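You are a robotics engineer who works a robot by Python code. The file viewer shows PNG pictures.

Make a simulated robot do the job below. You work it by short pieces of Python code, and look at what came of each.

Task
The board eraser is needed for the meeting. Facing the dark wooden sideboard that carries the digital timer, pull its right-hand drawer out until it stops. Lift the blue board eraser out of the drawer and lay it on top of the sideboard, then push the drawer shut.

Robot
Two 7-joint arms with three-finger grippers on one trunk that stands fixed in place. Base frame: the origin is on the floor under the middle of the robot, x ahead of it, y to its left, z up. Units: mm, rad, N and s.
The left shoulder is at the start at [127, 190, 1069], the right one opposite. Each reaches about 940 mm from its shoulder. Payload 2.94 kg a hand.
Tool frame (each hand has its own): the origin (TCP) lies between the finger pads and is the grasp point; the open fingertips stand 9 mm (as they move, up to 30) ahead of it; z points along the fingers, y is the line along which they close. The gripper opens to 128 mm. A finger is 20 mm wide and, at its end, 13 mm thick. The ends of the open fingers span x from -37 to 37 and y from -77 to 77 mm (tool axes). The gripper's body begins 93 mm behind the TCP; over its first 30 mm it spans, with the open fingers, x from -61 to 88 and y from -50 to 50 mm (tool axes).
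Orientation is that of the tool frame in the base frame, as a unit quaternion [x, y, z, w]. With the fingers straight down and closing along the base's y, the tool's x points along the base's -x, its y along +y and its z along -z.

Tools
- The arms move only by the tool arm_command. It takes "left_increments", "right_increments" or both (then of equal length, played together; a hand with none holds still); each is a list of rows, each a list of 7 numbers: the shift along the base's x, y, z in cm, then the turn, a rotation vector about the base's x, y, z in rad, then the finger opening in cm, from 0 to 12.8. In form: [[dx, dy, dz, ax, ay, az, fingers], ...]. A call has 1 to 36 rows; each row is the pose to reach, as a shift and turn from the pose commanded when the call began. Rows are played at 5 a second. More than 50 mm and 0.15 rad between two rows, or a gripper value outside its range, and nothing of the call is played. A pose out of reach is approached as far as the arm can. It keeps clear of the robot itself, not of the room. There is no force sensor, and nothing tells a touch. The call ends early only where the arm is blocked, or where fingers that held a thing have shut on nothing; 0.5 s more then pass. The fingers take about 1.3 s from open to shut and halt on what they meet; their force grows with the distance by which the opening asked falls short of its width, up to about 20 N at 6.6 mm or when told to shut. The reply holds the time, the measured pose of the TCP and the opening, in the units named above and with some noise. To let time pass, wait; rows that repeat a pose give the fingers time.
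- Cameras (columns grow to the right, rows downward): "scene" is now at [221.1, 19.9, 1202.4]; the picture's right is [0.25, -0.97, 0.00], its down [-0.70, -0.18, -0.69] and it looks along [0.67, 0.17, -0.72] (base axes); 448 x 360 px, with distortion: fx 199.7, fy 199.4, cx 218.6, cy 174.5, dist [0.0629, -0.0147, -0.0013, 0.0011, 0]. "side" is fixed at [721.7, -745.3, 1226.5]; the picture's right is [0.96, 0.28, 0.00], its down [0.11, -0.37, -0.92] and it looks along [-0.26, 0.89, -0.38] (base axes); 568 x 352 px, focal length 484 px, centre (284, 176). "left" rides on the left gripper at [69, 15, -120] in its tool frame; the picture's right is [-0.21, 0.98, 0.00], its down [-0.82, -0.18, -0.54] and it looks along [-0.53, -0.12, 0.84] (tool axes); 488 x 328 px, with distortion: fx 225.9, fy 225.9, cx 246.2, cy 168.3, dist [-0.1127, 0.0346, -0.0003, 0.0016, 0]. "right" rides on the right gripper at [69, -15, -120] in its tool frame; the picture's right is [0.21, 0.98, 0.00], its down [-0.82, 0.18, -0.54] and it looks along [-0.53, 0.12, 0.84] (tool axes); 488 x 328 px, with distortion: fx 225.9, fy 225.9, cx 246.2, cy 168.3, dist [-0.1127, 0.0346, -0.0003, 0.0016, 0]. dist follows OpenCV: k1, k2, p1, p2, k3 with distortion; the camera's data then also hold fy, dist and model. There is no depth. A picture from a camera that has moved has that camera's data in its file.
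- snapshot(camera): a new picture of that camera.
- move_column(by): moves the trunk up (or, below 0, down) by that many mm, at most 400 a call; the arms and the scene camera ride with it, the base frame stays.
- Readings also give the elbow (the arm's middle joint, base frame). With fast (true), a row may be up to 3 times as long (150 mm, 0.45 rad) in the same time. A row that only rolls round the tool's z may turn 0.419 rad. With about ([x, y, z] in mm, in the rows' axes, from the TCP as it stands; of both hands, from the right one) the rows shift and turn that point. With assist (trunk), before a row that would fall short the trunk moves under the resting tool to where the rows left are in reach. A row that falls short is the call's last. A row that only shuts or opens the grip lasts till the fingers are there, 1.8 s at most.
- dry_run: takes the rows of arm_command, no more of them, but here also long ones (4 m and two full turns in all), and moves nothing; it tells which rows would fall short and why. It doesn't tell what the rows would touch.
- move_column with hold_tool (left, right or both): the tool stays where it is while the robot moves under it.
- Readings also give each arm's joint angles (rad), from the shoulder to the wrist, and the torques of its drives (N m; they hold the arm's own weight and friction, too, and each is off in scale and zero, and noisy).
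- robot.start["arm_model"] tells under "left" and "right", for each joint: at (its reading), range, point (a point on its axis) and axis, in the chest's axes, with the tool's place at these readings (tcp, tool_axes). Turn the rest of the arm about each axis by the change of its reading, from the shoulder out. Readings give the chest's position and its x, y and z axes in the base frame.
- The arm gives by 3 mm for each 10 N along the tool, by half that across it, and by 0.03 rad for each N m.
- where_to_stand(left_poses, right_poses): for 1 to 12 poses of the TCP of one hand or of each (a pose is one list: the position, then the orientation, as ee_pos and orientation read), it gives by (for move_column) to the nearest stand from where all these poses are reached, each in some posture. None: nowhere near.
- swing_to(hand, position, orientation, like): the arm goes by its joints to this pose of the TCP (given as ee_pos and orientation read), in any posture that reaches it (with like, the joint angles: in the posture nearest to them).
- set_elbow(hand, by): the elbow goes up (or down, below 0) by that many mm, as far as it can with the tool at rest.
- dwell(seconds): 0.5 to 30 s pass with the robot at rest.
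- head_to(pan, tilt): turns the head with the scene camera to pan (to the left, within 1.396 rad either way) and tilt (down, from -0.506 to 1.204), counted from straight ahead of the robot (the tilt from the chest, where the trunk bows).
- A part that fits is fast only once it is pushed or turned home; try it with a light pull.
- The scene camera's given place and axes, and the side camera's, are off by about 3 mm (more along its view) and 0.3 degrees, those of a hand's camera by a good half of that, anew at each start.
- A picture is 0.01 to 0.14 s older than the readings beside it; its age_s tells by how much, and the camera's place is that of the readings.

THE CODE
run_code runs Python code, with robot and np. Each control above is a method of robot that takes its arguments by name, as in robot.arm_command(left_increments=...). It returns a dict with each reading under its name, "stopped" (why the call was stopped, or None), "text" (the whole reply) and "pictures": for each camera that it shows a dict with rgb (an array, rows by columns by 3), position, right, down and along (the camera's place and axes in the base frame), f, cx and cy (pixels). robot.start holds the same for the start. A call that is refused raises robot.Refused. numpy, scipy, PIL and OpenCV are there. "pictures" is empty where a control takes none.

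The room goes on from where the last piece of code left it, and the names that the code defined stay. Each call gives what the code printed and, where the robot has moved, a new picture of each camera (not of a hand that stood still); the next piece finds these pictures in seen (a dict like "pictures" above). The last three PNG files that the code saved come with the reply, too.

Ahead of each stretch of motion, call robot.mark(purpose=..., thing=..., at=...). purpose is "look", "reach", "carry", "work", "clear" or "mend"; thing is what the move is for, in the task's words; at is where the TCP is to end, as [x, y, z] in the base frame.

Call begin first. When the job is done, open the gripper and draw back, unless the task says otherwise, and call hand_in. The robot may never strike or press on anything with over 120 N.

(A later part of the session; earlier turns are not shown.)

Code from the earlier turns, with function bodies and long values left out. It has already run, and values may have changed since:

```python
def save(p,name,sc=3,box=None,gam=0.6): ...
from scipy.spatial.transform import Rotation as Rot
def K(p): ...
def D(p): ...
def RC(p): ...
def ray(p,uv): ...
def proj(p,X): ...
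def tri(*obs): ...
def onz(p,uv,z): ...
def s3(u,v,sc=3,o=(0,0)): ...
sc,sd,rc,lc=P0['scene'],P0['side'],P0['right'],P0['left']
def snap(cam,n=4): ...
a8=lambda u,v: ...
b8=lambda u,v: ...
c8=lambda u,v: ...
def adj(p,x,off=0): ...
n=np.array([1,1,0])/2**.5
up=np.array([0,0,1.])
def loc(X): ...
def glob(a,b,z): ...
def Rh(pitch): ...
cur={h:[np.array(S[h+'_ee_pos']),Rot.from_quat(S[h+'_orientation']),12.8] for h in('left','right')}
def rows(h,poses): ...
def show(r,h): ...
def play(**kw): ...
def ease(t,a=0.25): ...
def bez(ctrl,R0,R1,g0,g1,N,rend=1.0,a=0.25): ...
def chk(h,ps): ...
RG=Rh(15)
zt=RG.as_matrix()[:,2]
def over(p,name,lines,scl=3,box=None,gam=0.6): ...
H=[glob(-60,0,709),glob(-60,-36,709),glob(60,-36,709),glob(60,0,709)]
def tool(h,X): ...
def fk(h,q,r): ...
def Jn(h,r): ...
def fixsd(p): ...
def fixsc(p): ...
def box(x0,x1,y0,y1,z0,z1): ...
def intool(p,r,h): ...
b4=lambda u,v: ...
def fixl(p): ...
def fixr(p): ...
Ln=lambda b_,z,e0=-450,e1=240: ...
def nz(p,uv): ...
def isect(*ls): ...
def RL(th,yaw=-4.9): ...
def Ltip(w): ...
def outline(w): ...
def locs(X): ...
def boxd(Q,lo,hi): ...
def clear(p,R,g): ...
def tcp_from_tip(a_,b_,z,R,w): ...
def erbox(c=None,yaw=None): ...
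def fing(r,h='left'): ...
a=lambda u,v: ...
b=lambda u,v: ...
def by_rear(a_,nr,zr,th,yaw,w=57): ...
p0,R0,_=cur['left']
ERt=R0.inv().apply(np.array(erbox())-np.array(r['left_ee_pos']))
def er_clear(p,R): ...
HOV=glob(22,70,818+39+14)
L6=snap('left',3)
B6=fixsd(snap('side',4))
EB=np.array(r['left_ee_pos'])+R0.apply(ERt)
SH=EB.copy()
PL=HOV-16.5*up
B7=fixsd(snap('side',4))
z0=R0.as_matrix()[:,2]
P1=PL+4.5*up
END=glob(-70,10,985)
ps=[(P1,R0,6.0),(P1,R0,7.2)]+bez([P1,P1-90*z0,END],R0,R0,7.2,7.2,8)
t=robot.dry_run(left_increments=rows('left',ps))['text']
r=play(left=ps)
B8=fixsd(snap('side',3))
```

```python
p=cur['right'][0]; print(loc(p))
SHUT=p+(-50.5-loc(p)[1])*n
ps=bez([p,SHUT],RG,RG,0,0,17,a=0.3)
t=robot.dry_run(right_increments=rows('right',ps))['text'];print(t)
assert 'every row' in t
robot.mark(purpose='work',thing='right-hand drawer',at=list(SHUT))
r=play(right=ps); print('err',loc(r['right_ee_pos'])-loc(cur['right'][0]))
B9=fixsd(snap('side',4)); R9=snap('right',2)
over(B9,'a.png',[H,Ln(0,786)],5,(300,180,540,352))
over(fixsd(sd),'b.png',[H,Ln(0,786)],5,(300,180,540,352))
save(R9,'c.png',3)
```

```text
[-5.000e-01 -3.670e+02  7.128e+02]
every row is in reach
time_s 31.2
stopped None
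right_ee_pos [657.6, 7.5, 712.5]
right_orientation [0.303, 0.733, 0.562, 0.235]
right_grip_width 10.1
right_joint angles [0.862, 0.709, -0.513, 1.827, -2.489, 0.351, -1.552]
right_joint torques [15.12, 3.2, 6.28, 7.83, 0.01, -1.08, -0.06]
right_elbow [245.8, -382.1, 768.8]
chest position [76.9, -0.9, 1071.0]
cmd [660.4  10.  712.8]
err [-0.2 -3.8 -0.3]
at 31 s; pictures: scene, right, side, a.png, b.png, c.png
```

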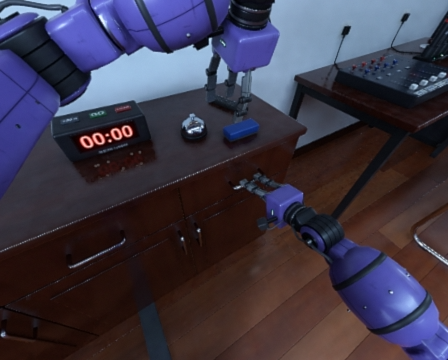

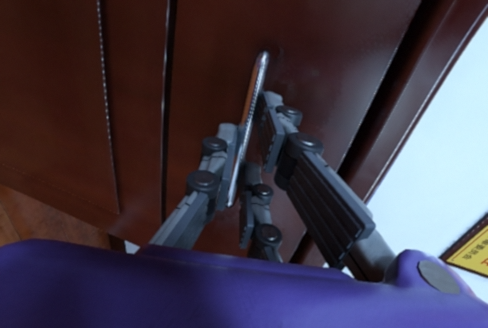

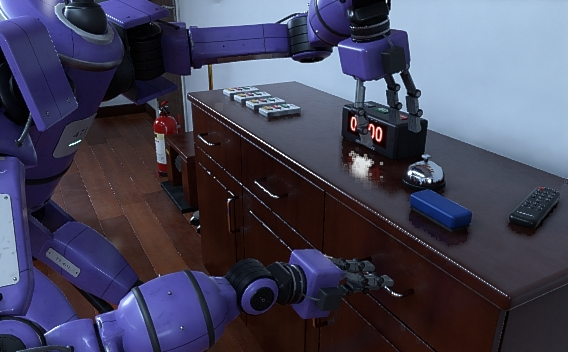

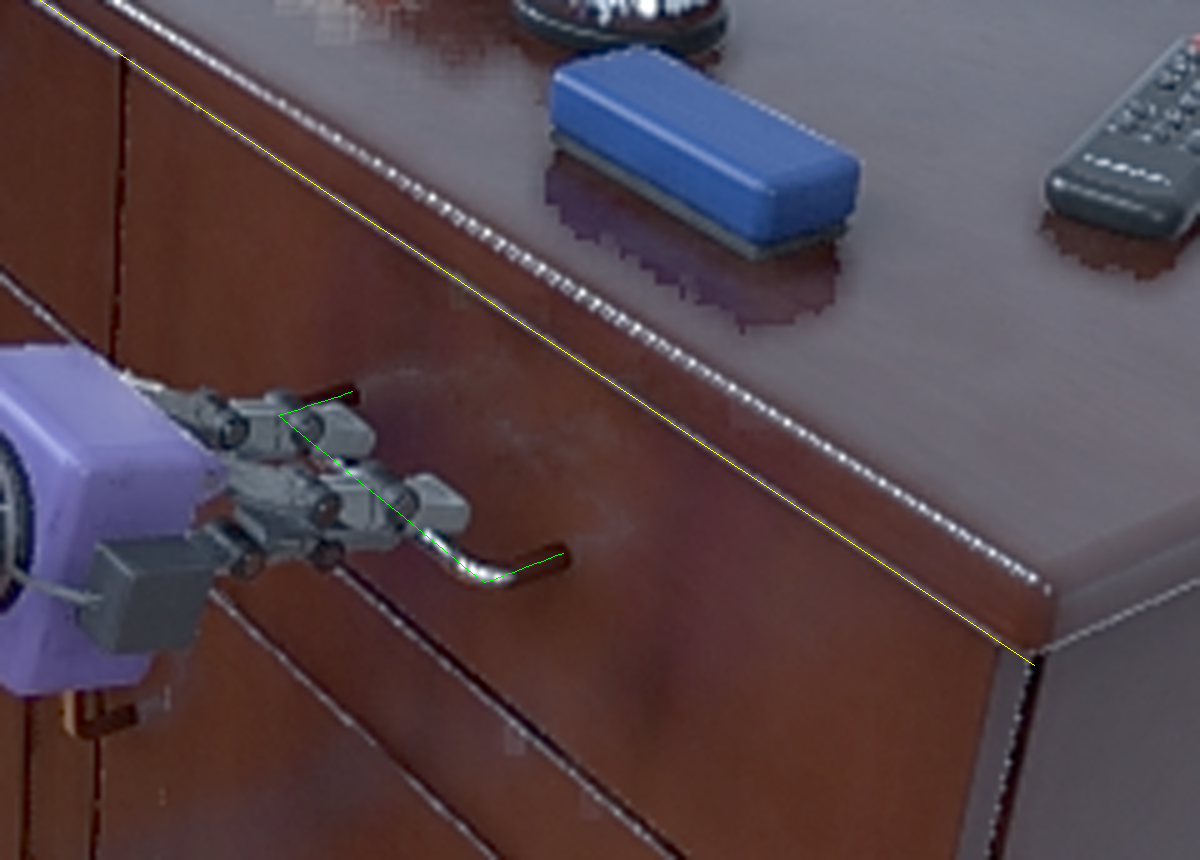

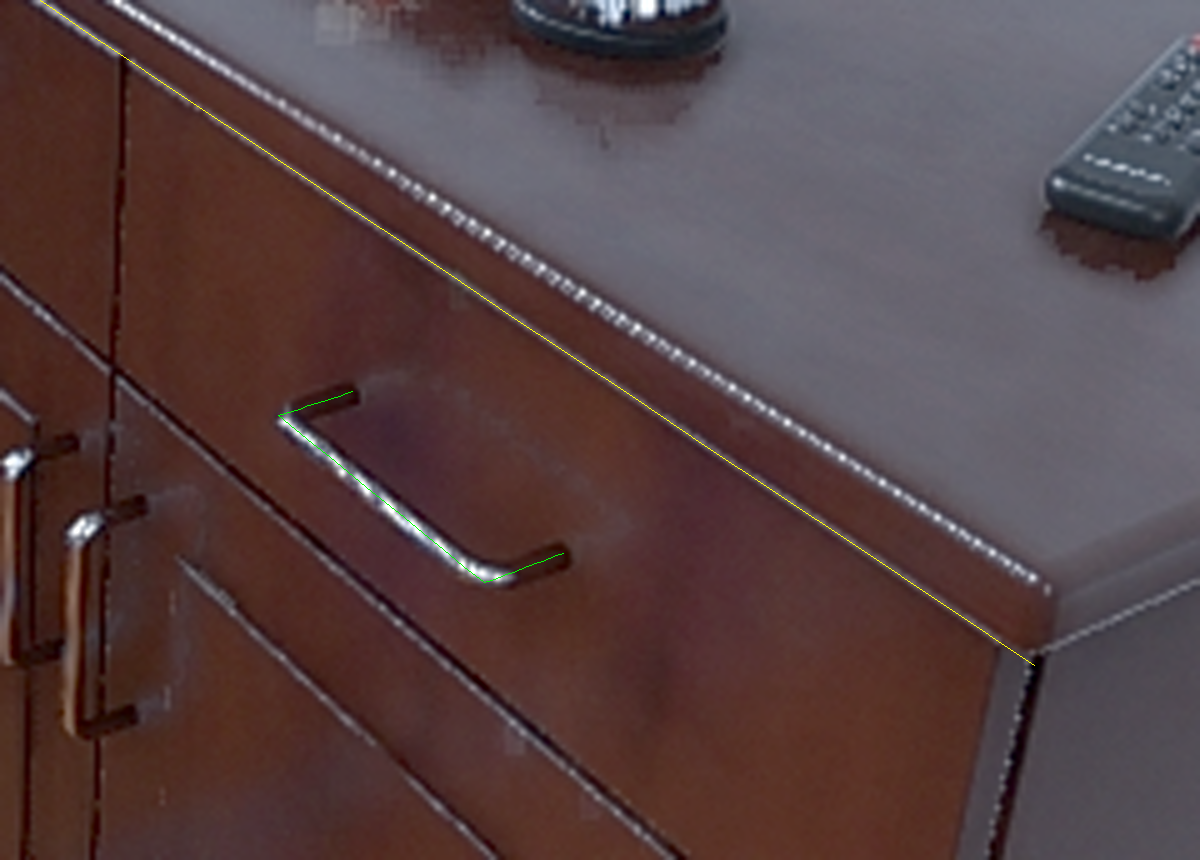

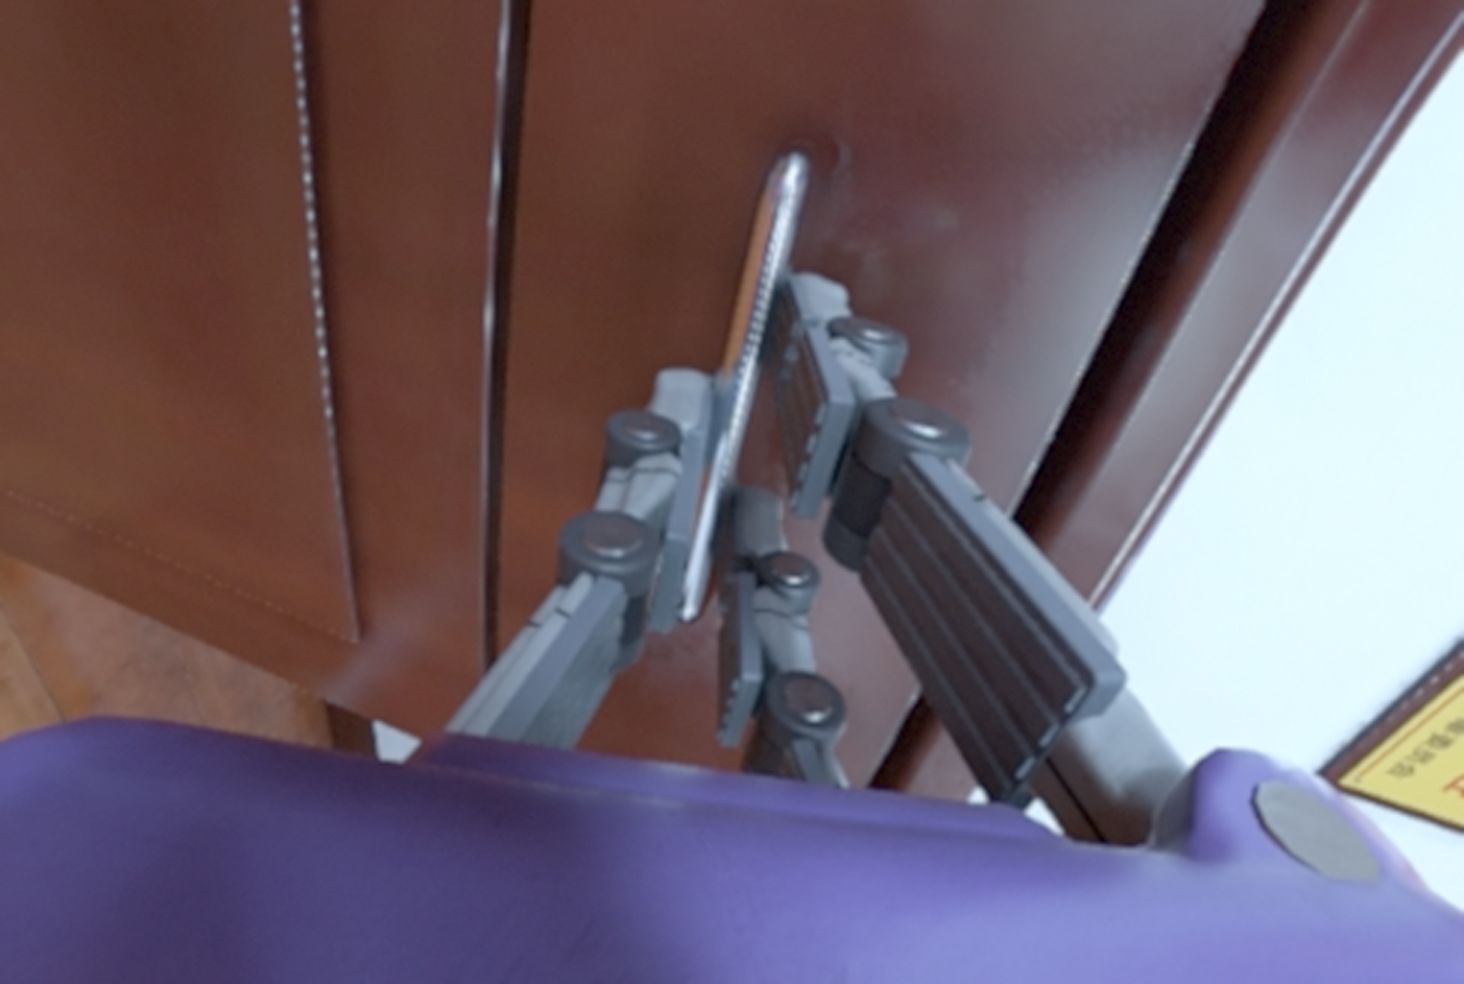

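```python
BACK=SHUT-140*zt
robot.mark(purpose='clear',thing='right-hand drawer',at=list(BACK))
ps=[(SHUT,RG,4.5)]+bez([SHUT,BACK],RG,RG,4.5,7.0,7)
r=play(right=ps)
B10=fixsd(snap('side',4))
over(B10,'a.png',[H,Ln(0,786)],3)
d=np.abs(B10['rgb']-sd['rgb']).clip(0,60)*4
save(d,'b.png',2,gam=1)
```

```text
time_s 33.9
stopped None
right_ee_pos [564.8, -84.3, 747.8]
right_orientation [0.306, 0.732, 0.562, 0.233]
right_grip_width 68.8
right_joint angles [0.539, 0.956, -0.339, 2.152, -2.429, 0.304, -1.506]
right_joint torques [8.72, 9.79, 7.98, 7.91, 0.02, -1.68, -0.09]
right_elbow [153.4, -471.4, 821.2]
chest position [78.9, -0.6, 1071.7]
cmd [564.8 -85.6 749. ]
at 34 s; pictures: scene, right, side, a.png, b.png
```

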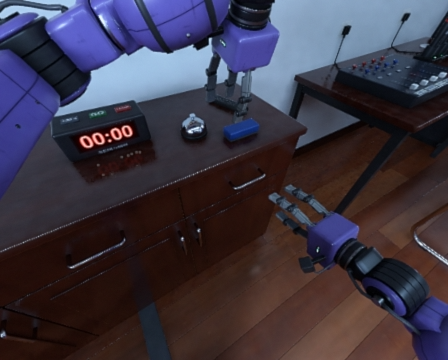

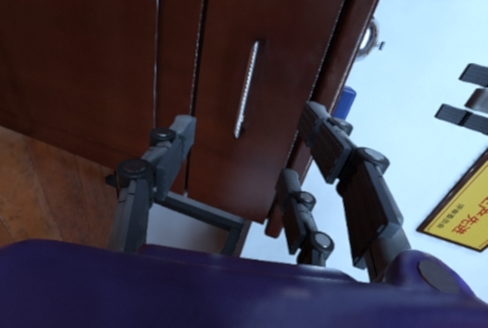

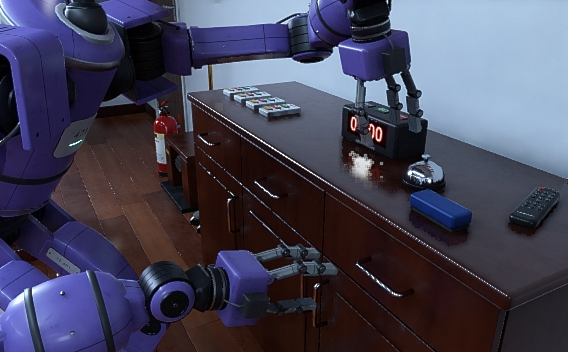

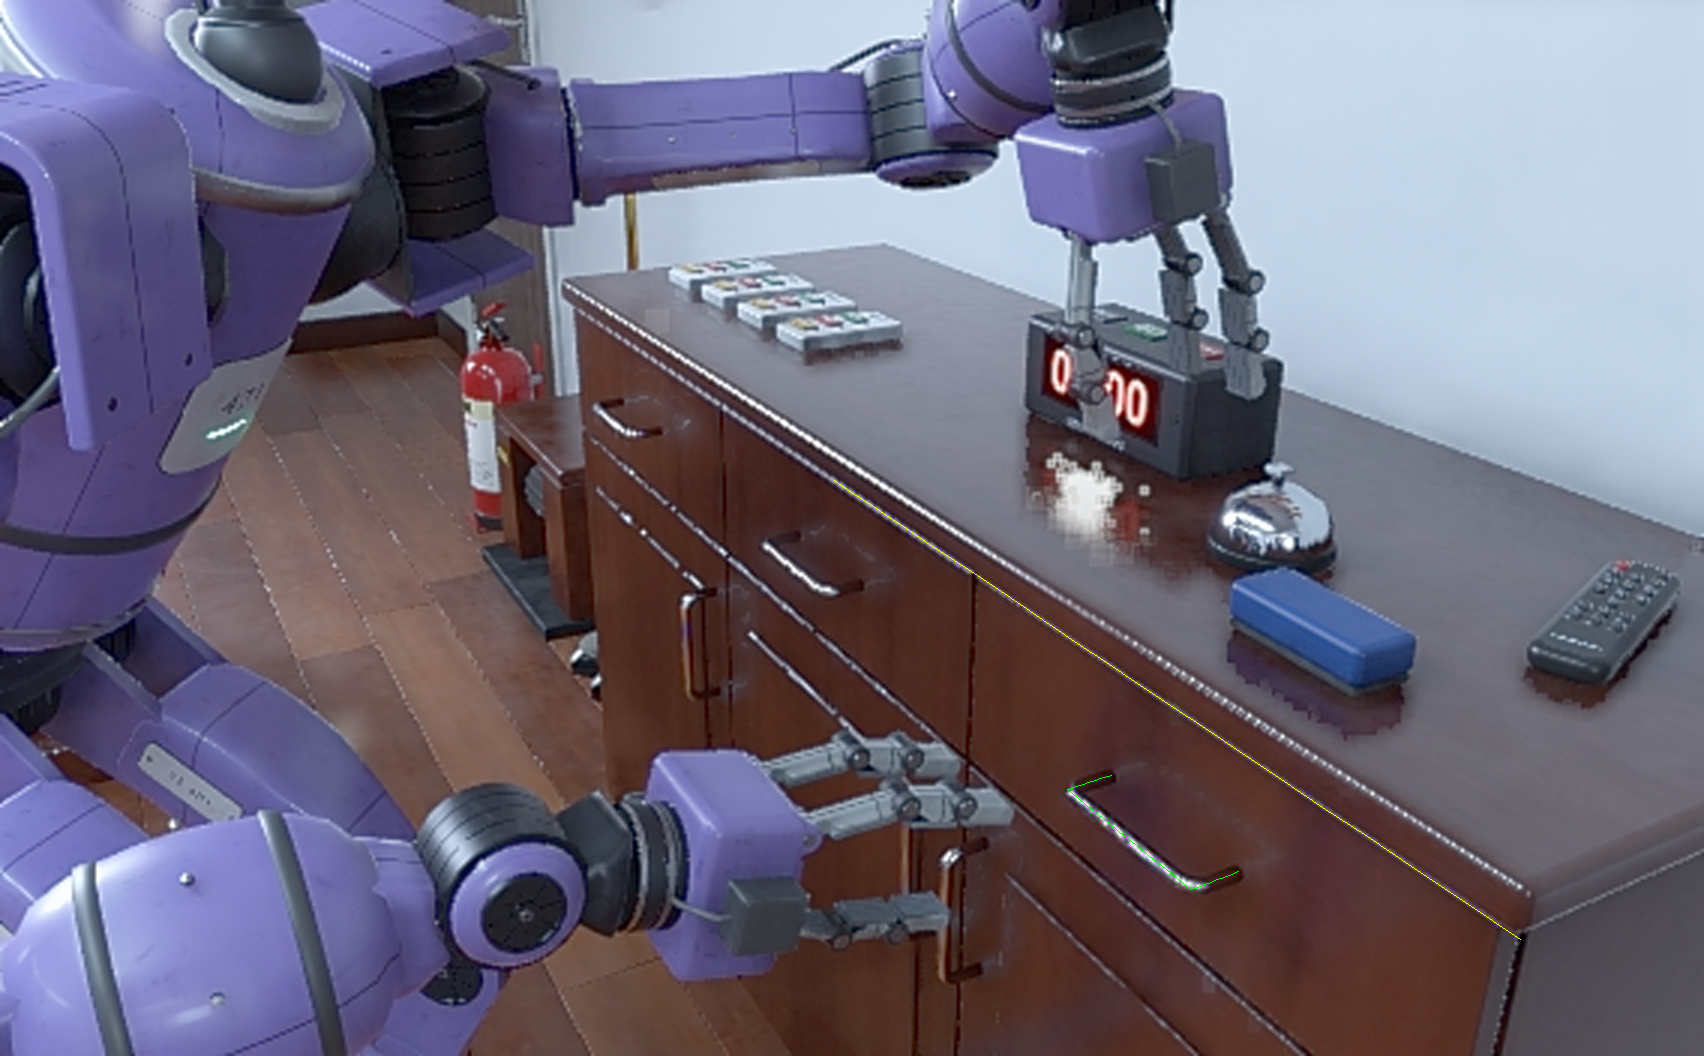

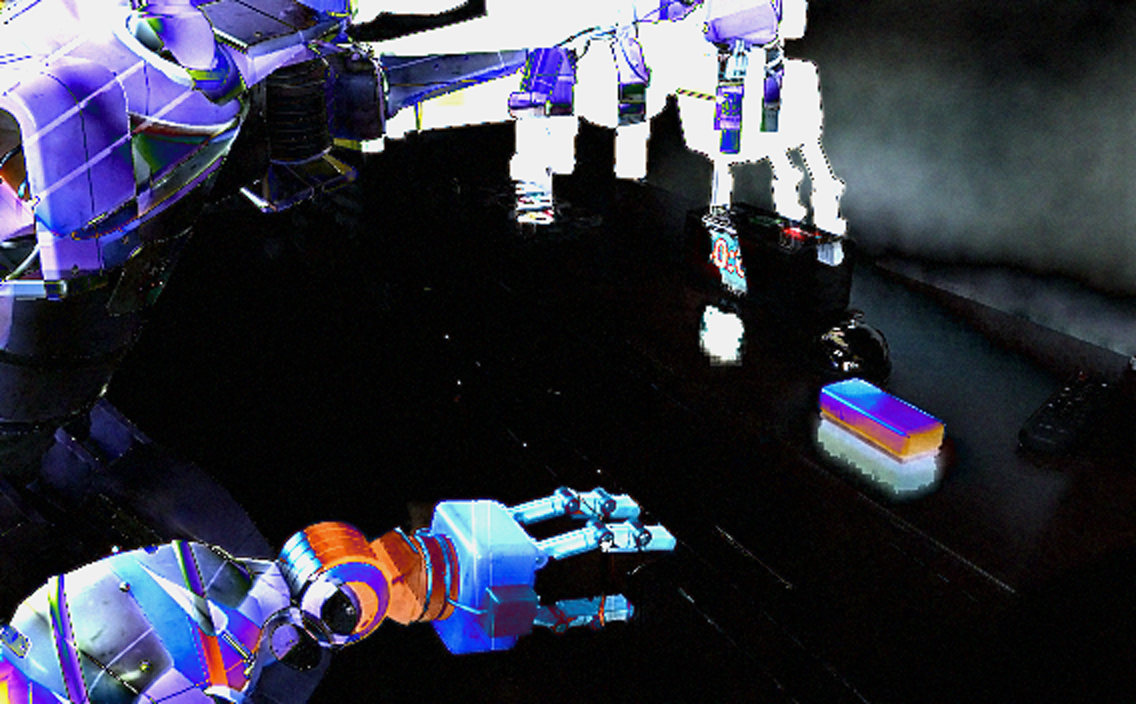

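Request:
hand_in()

```text
Handed in.
```

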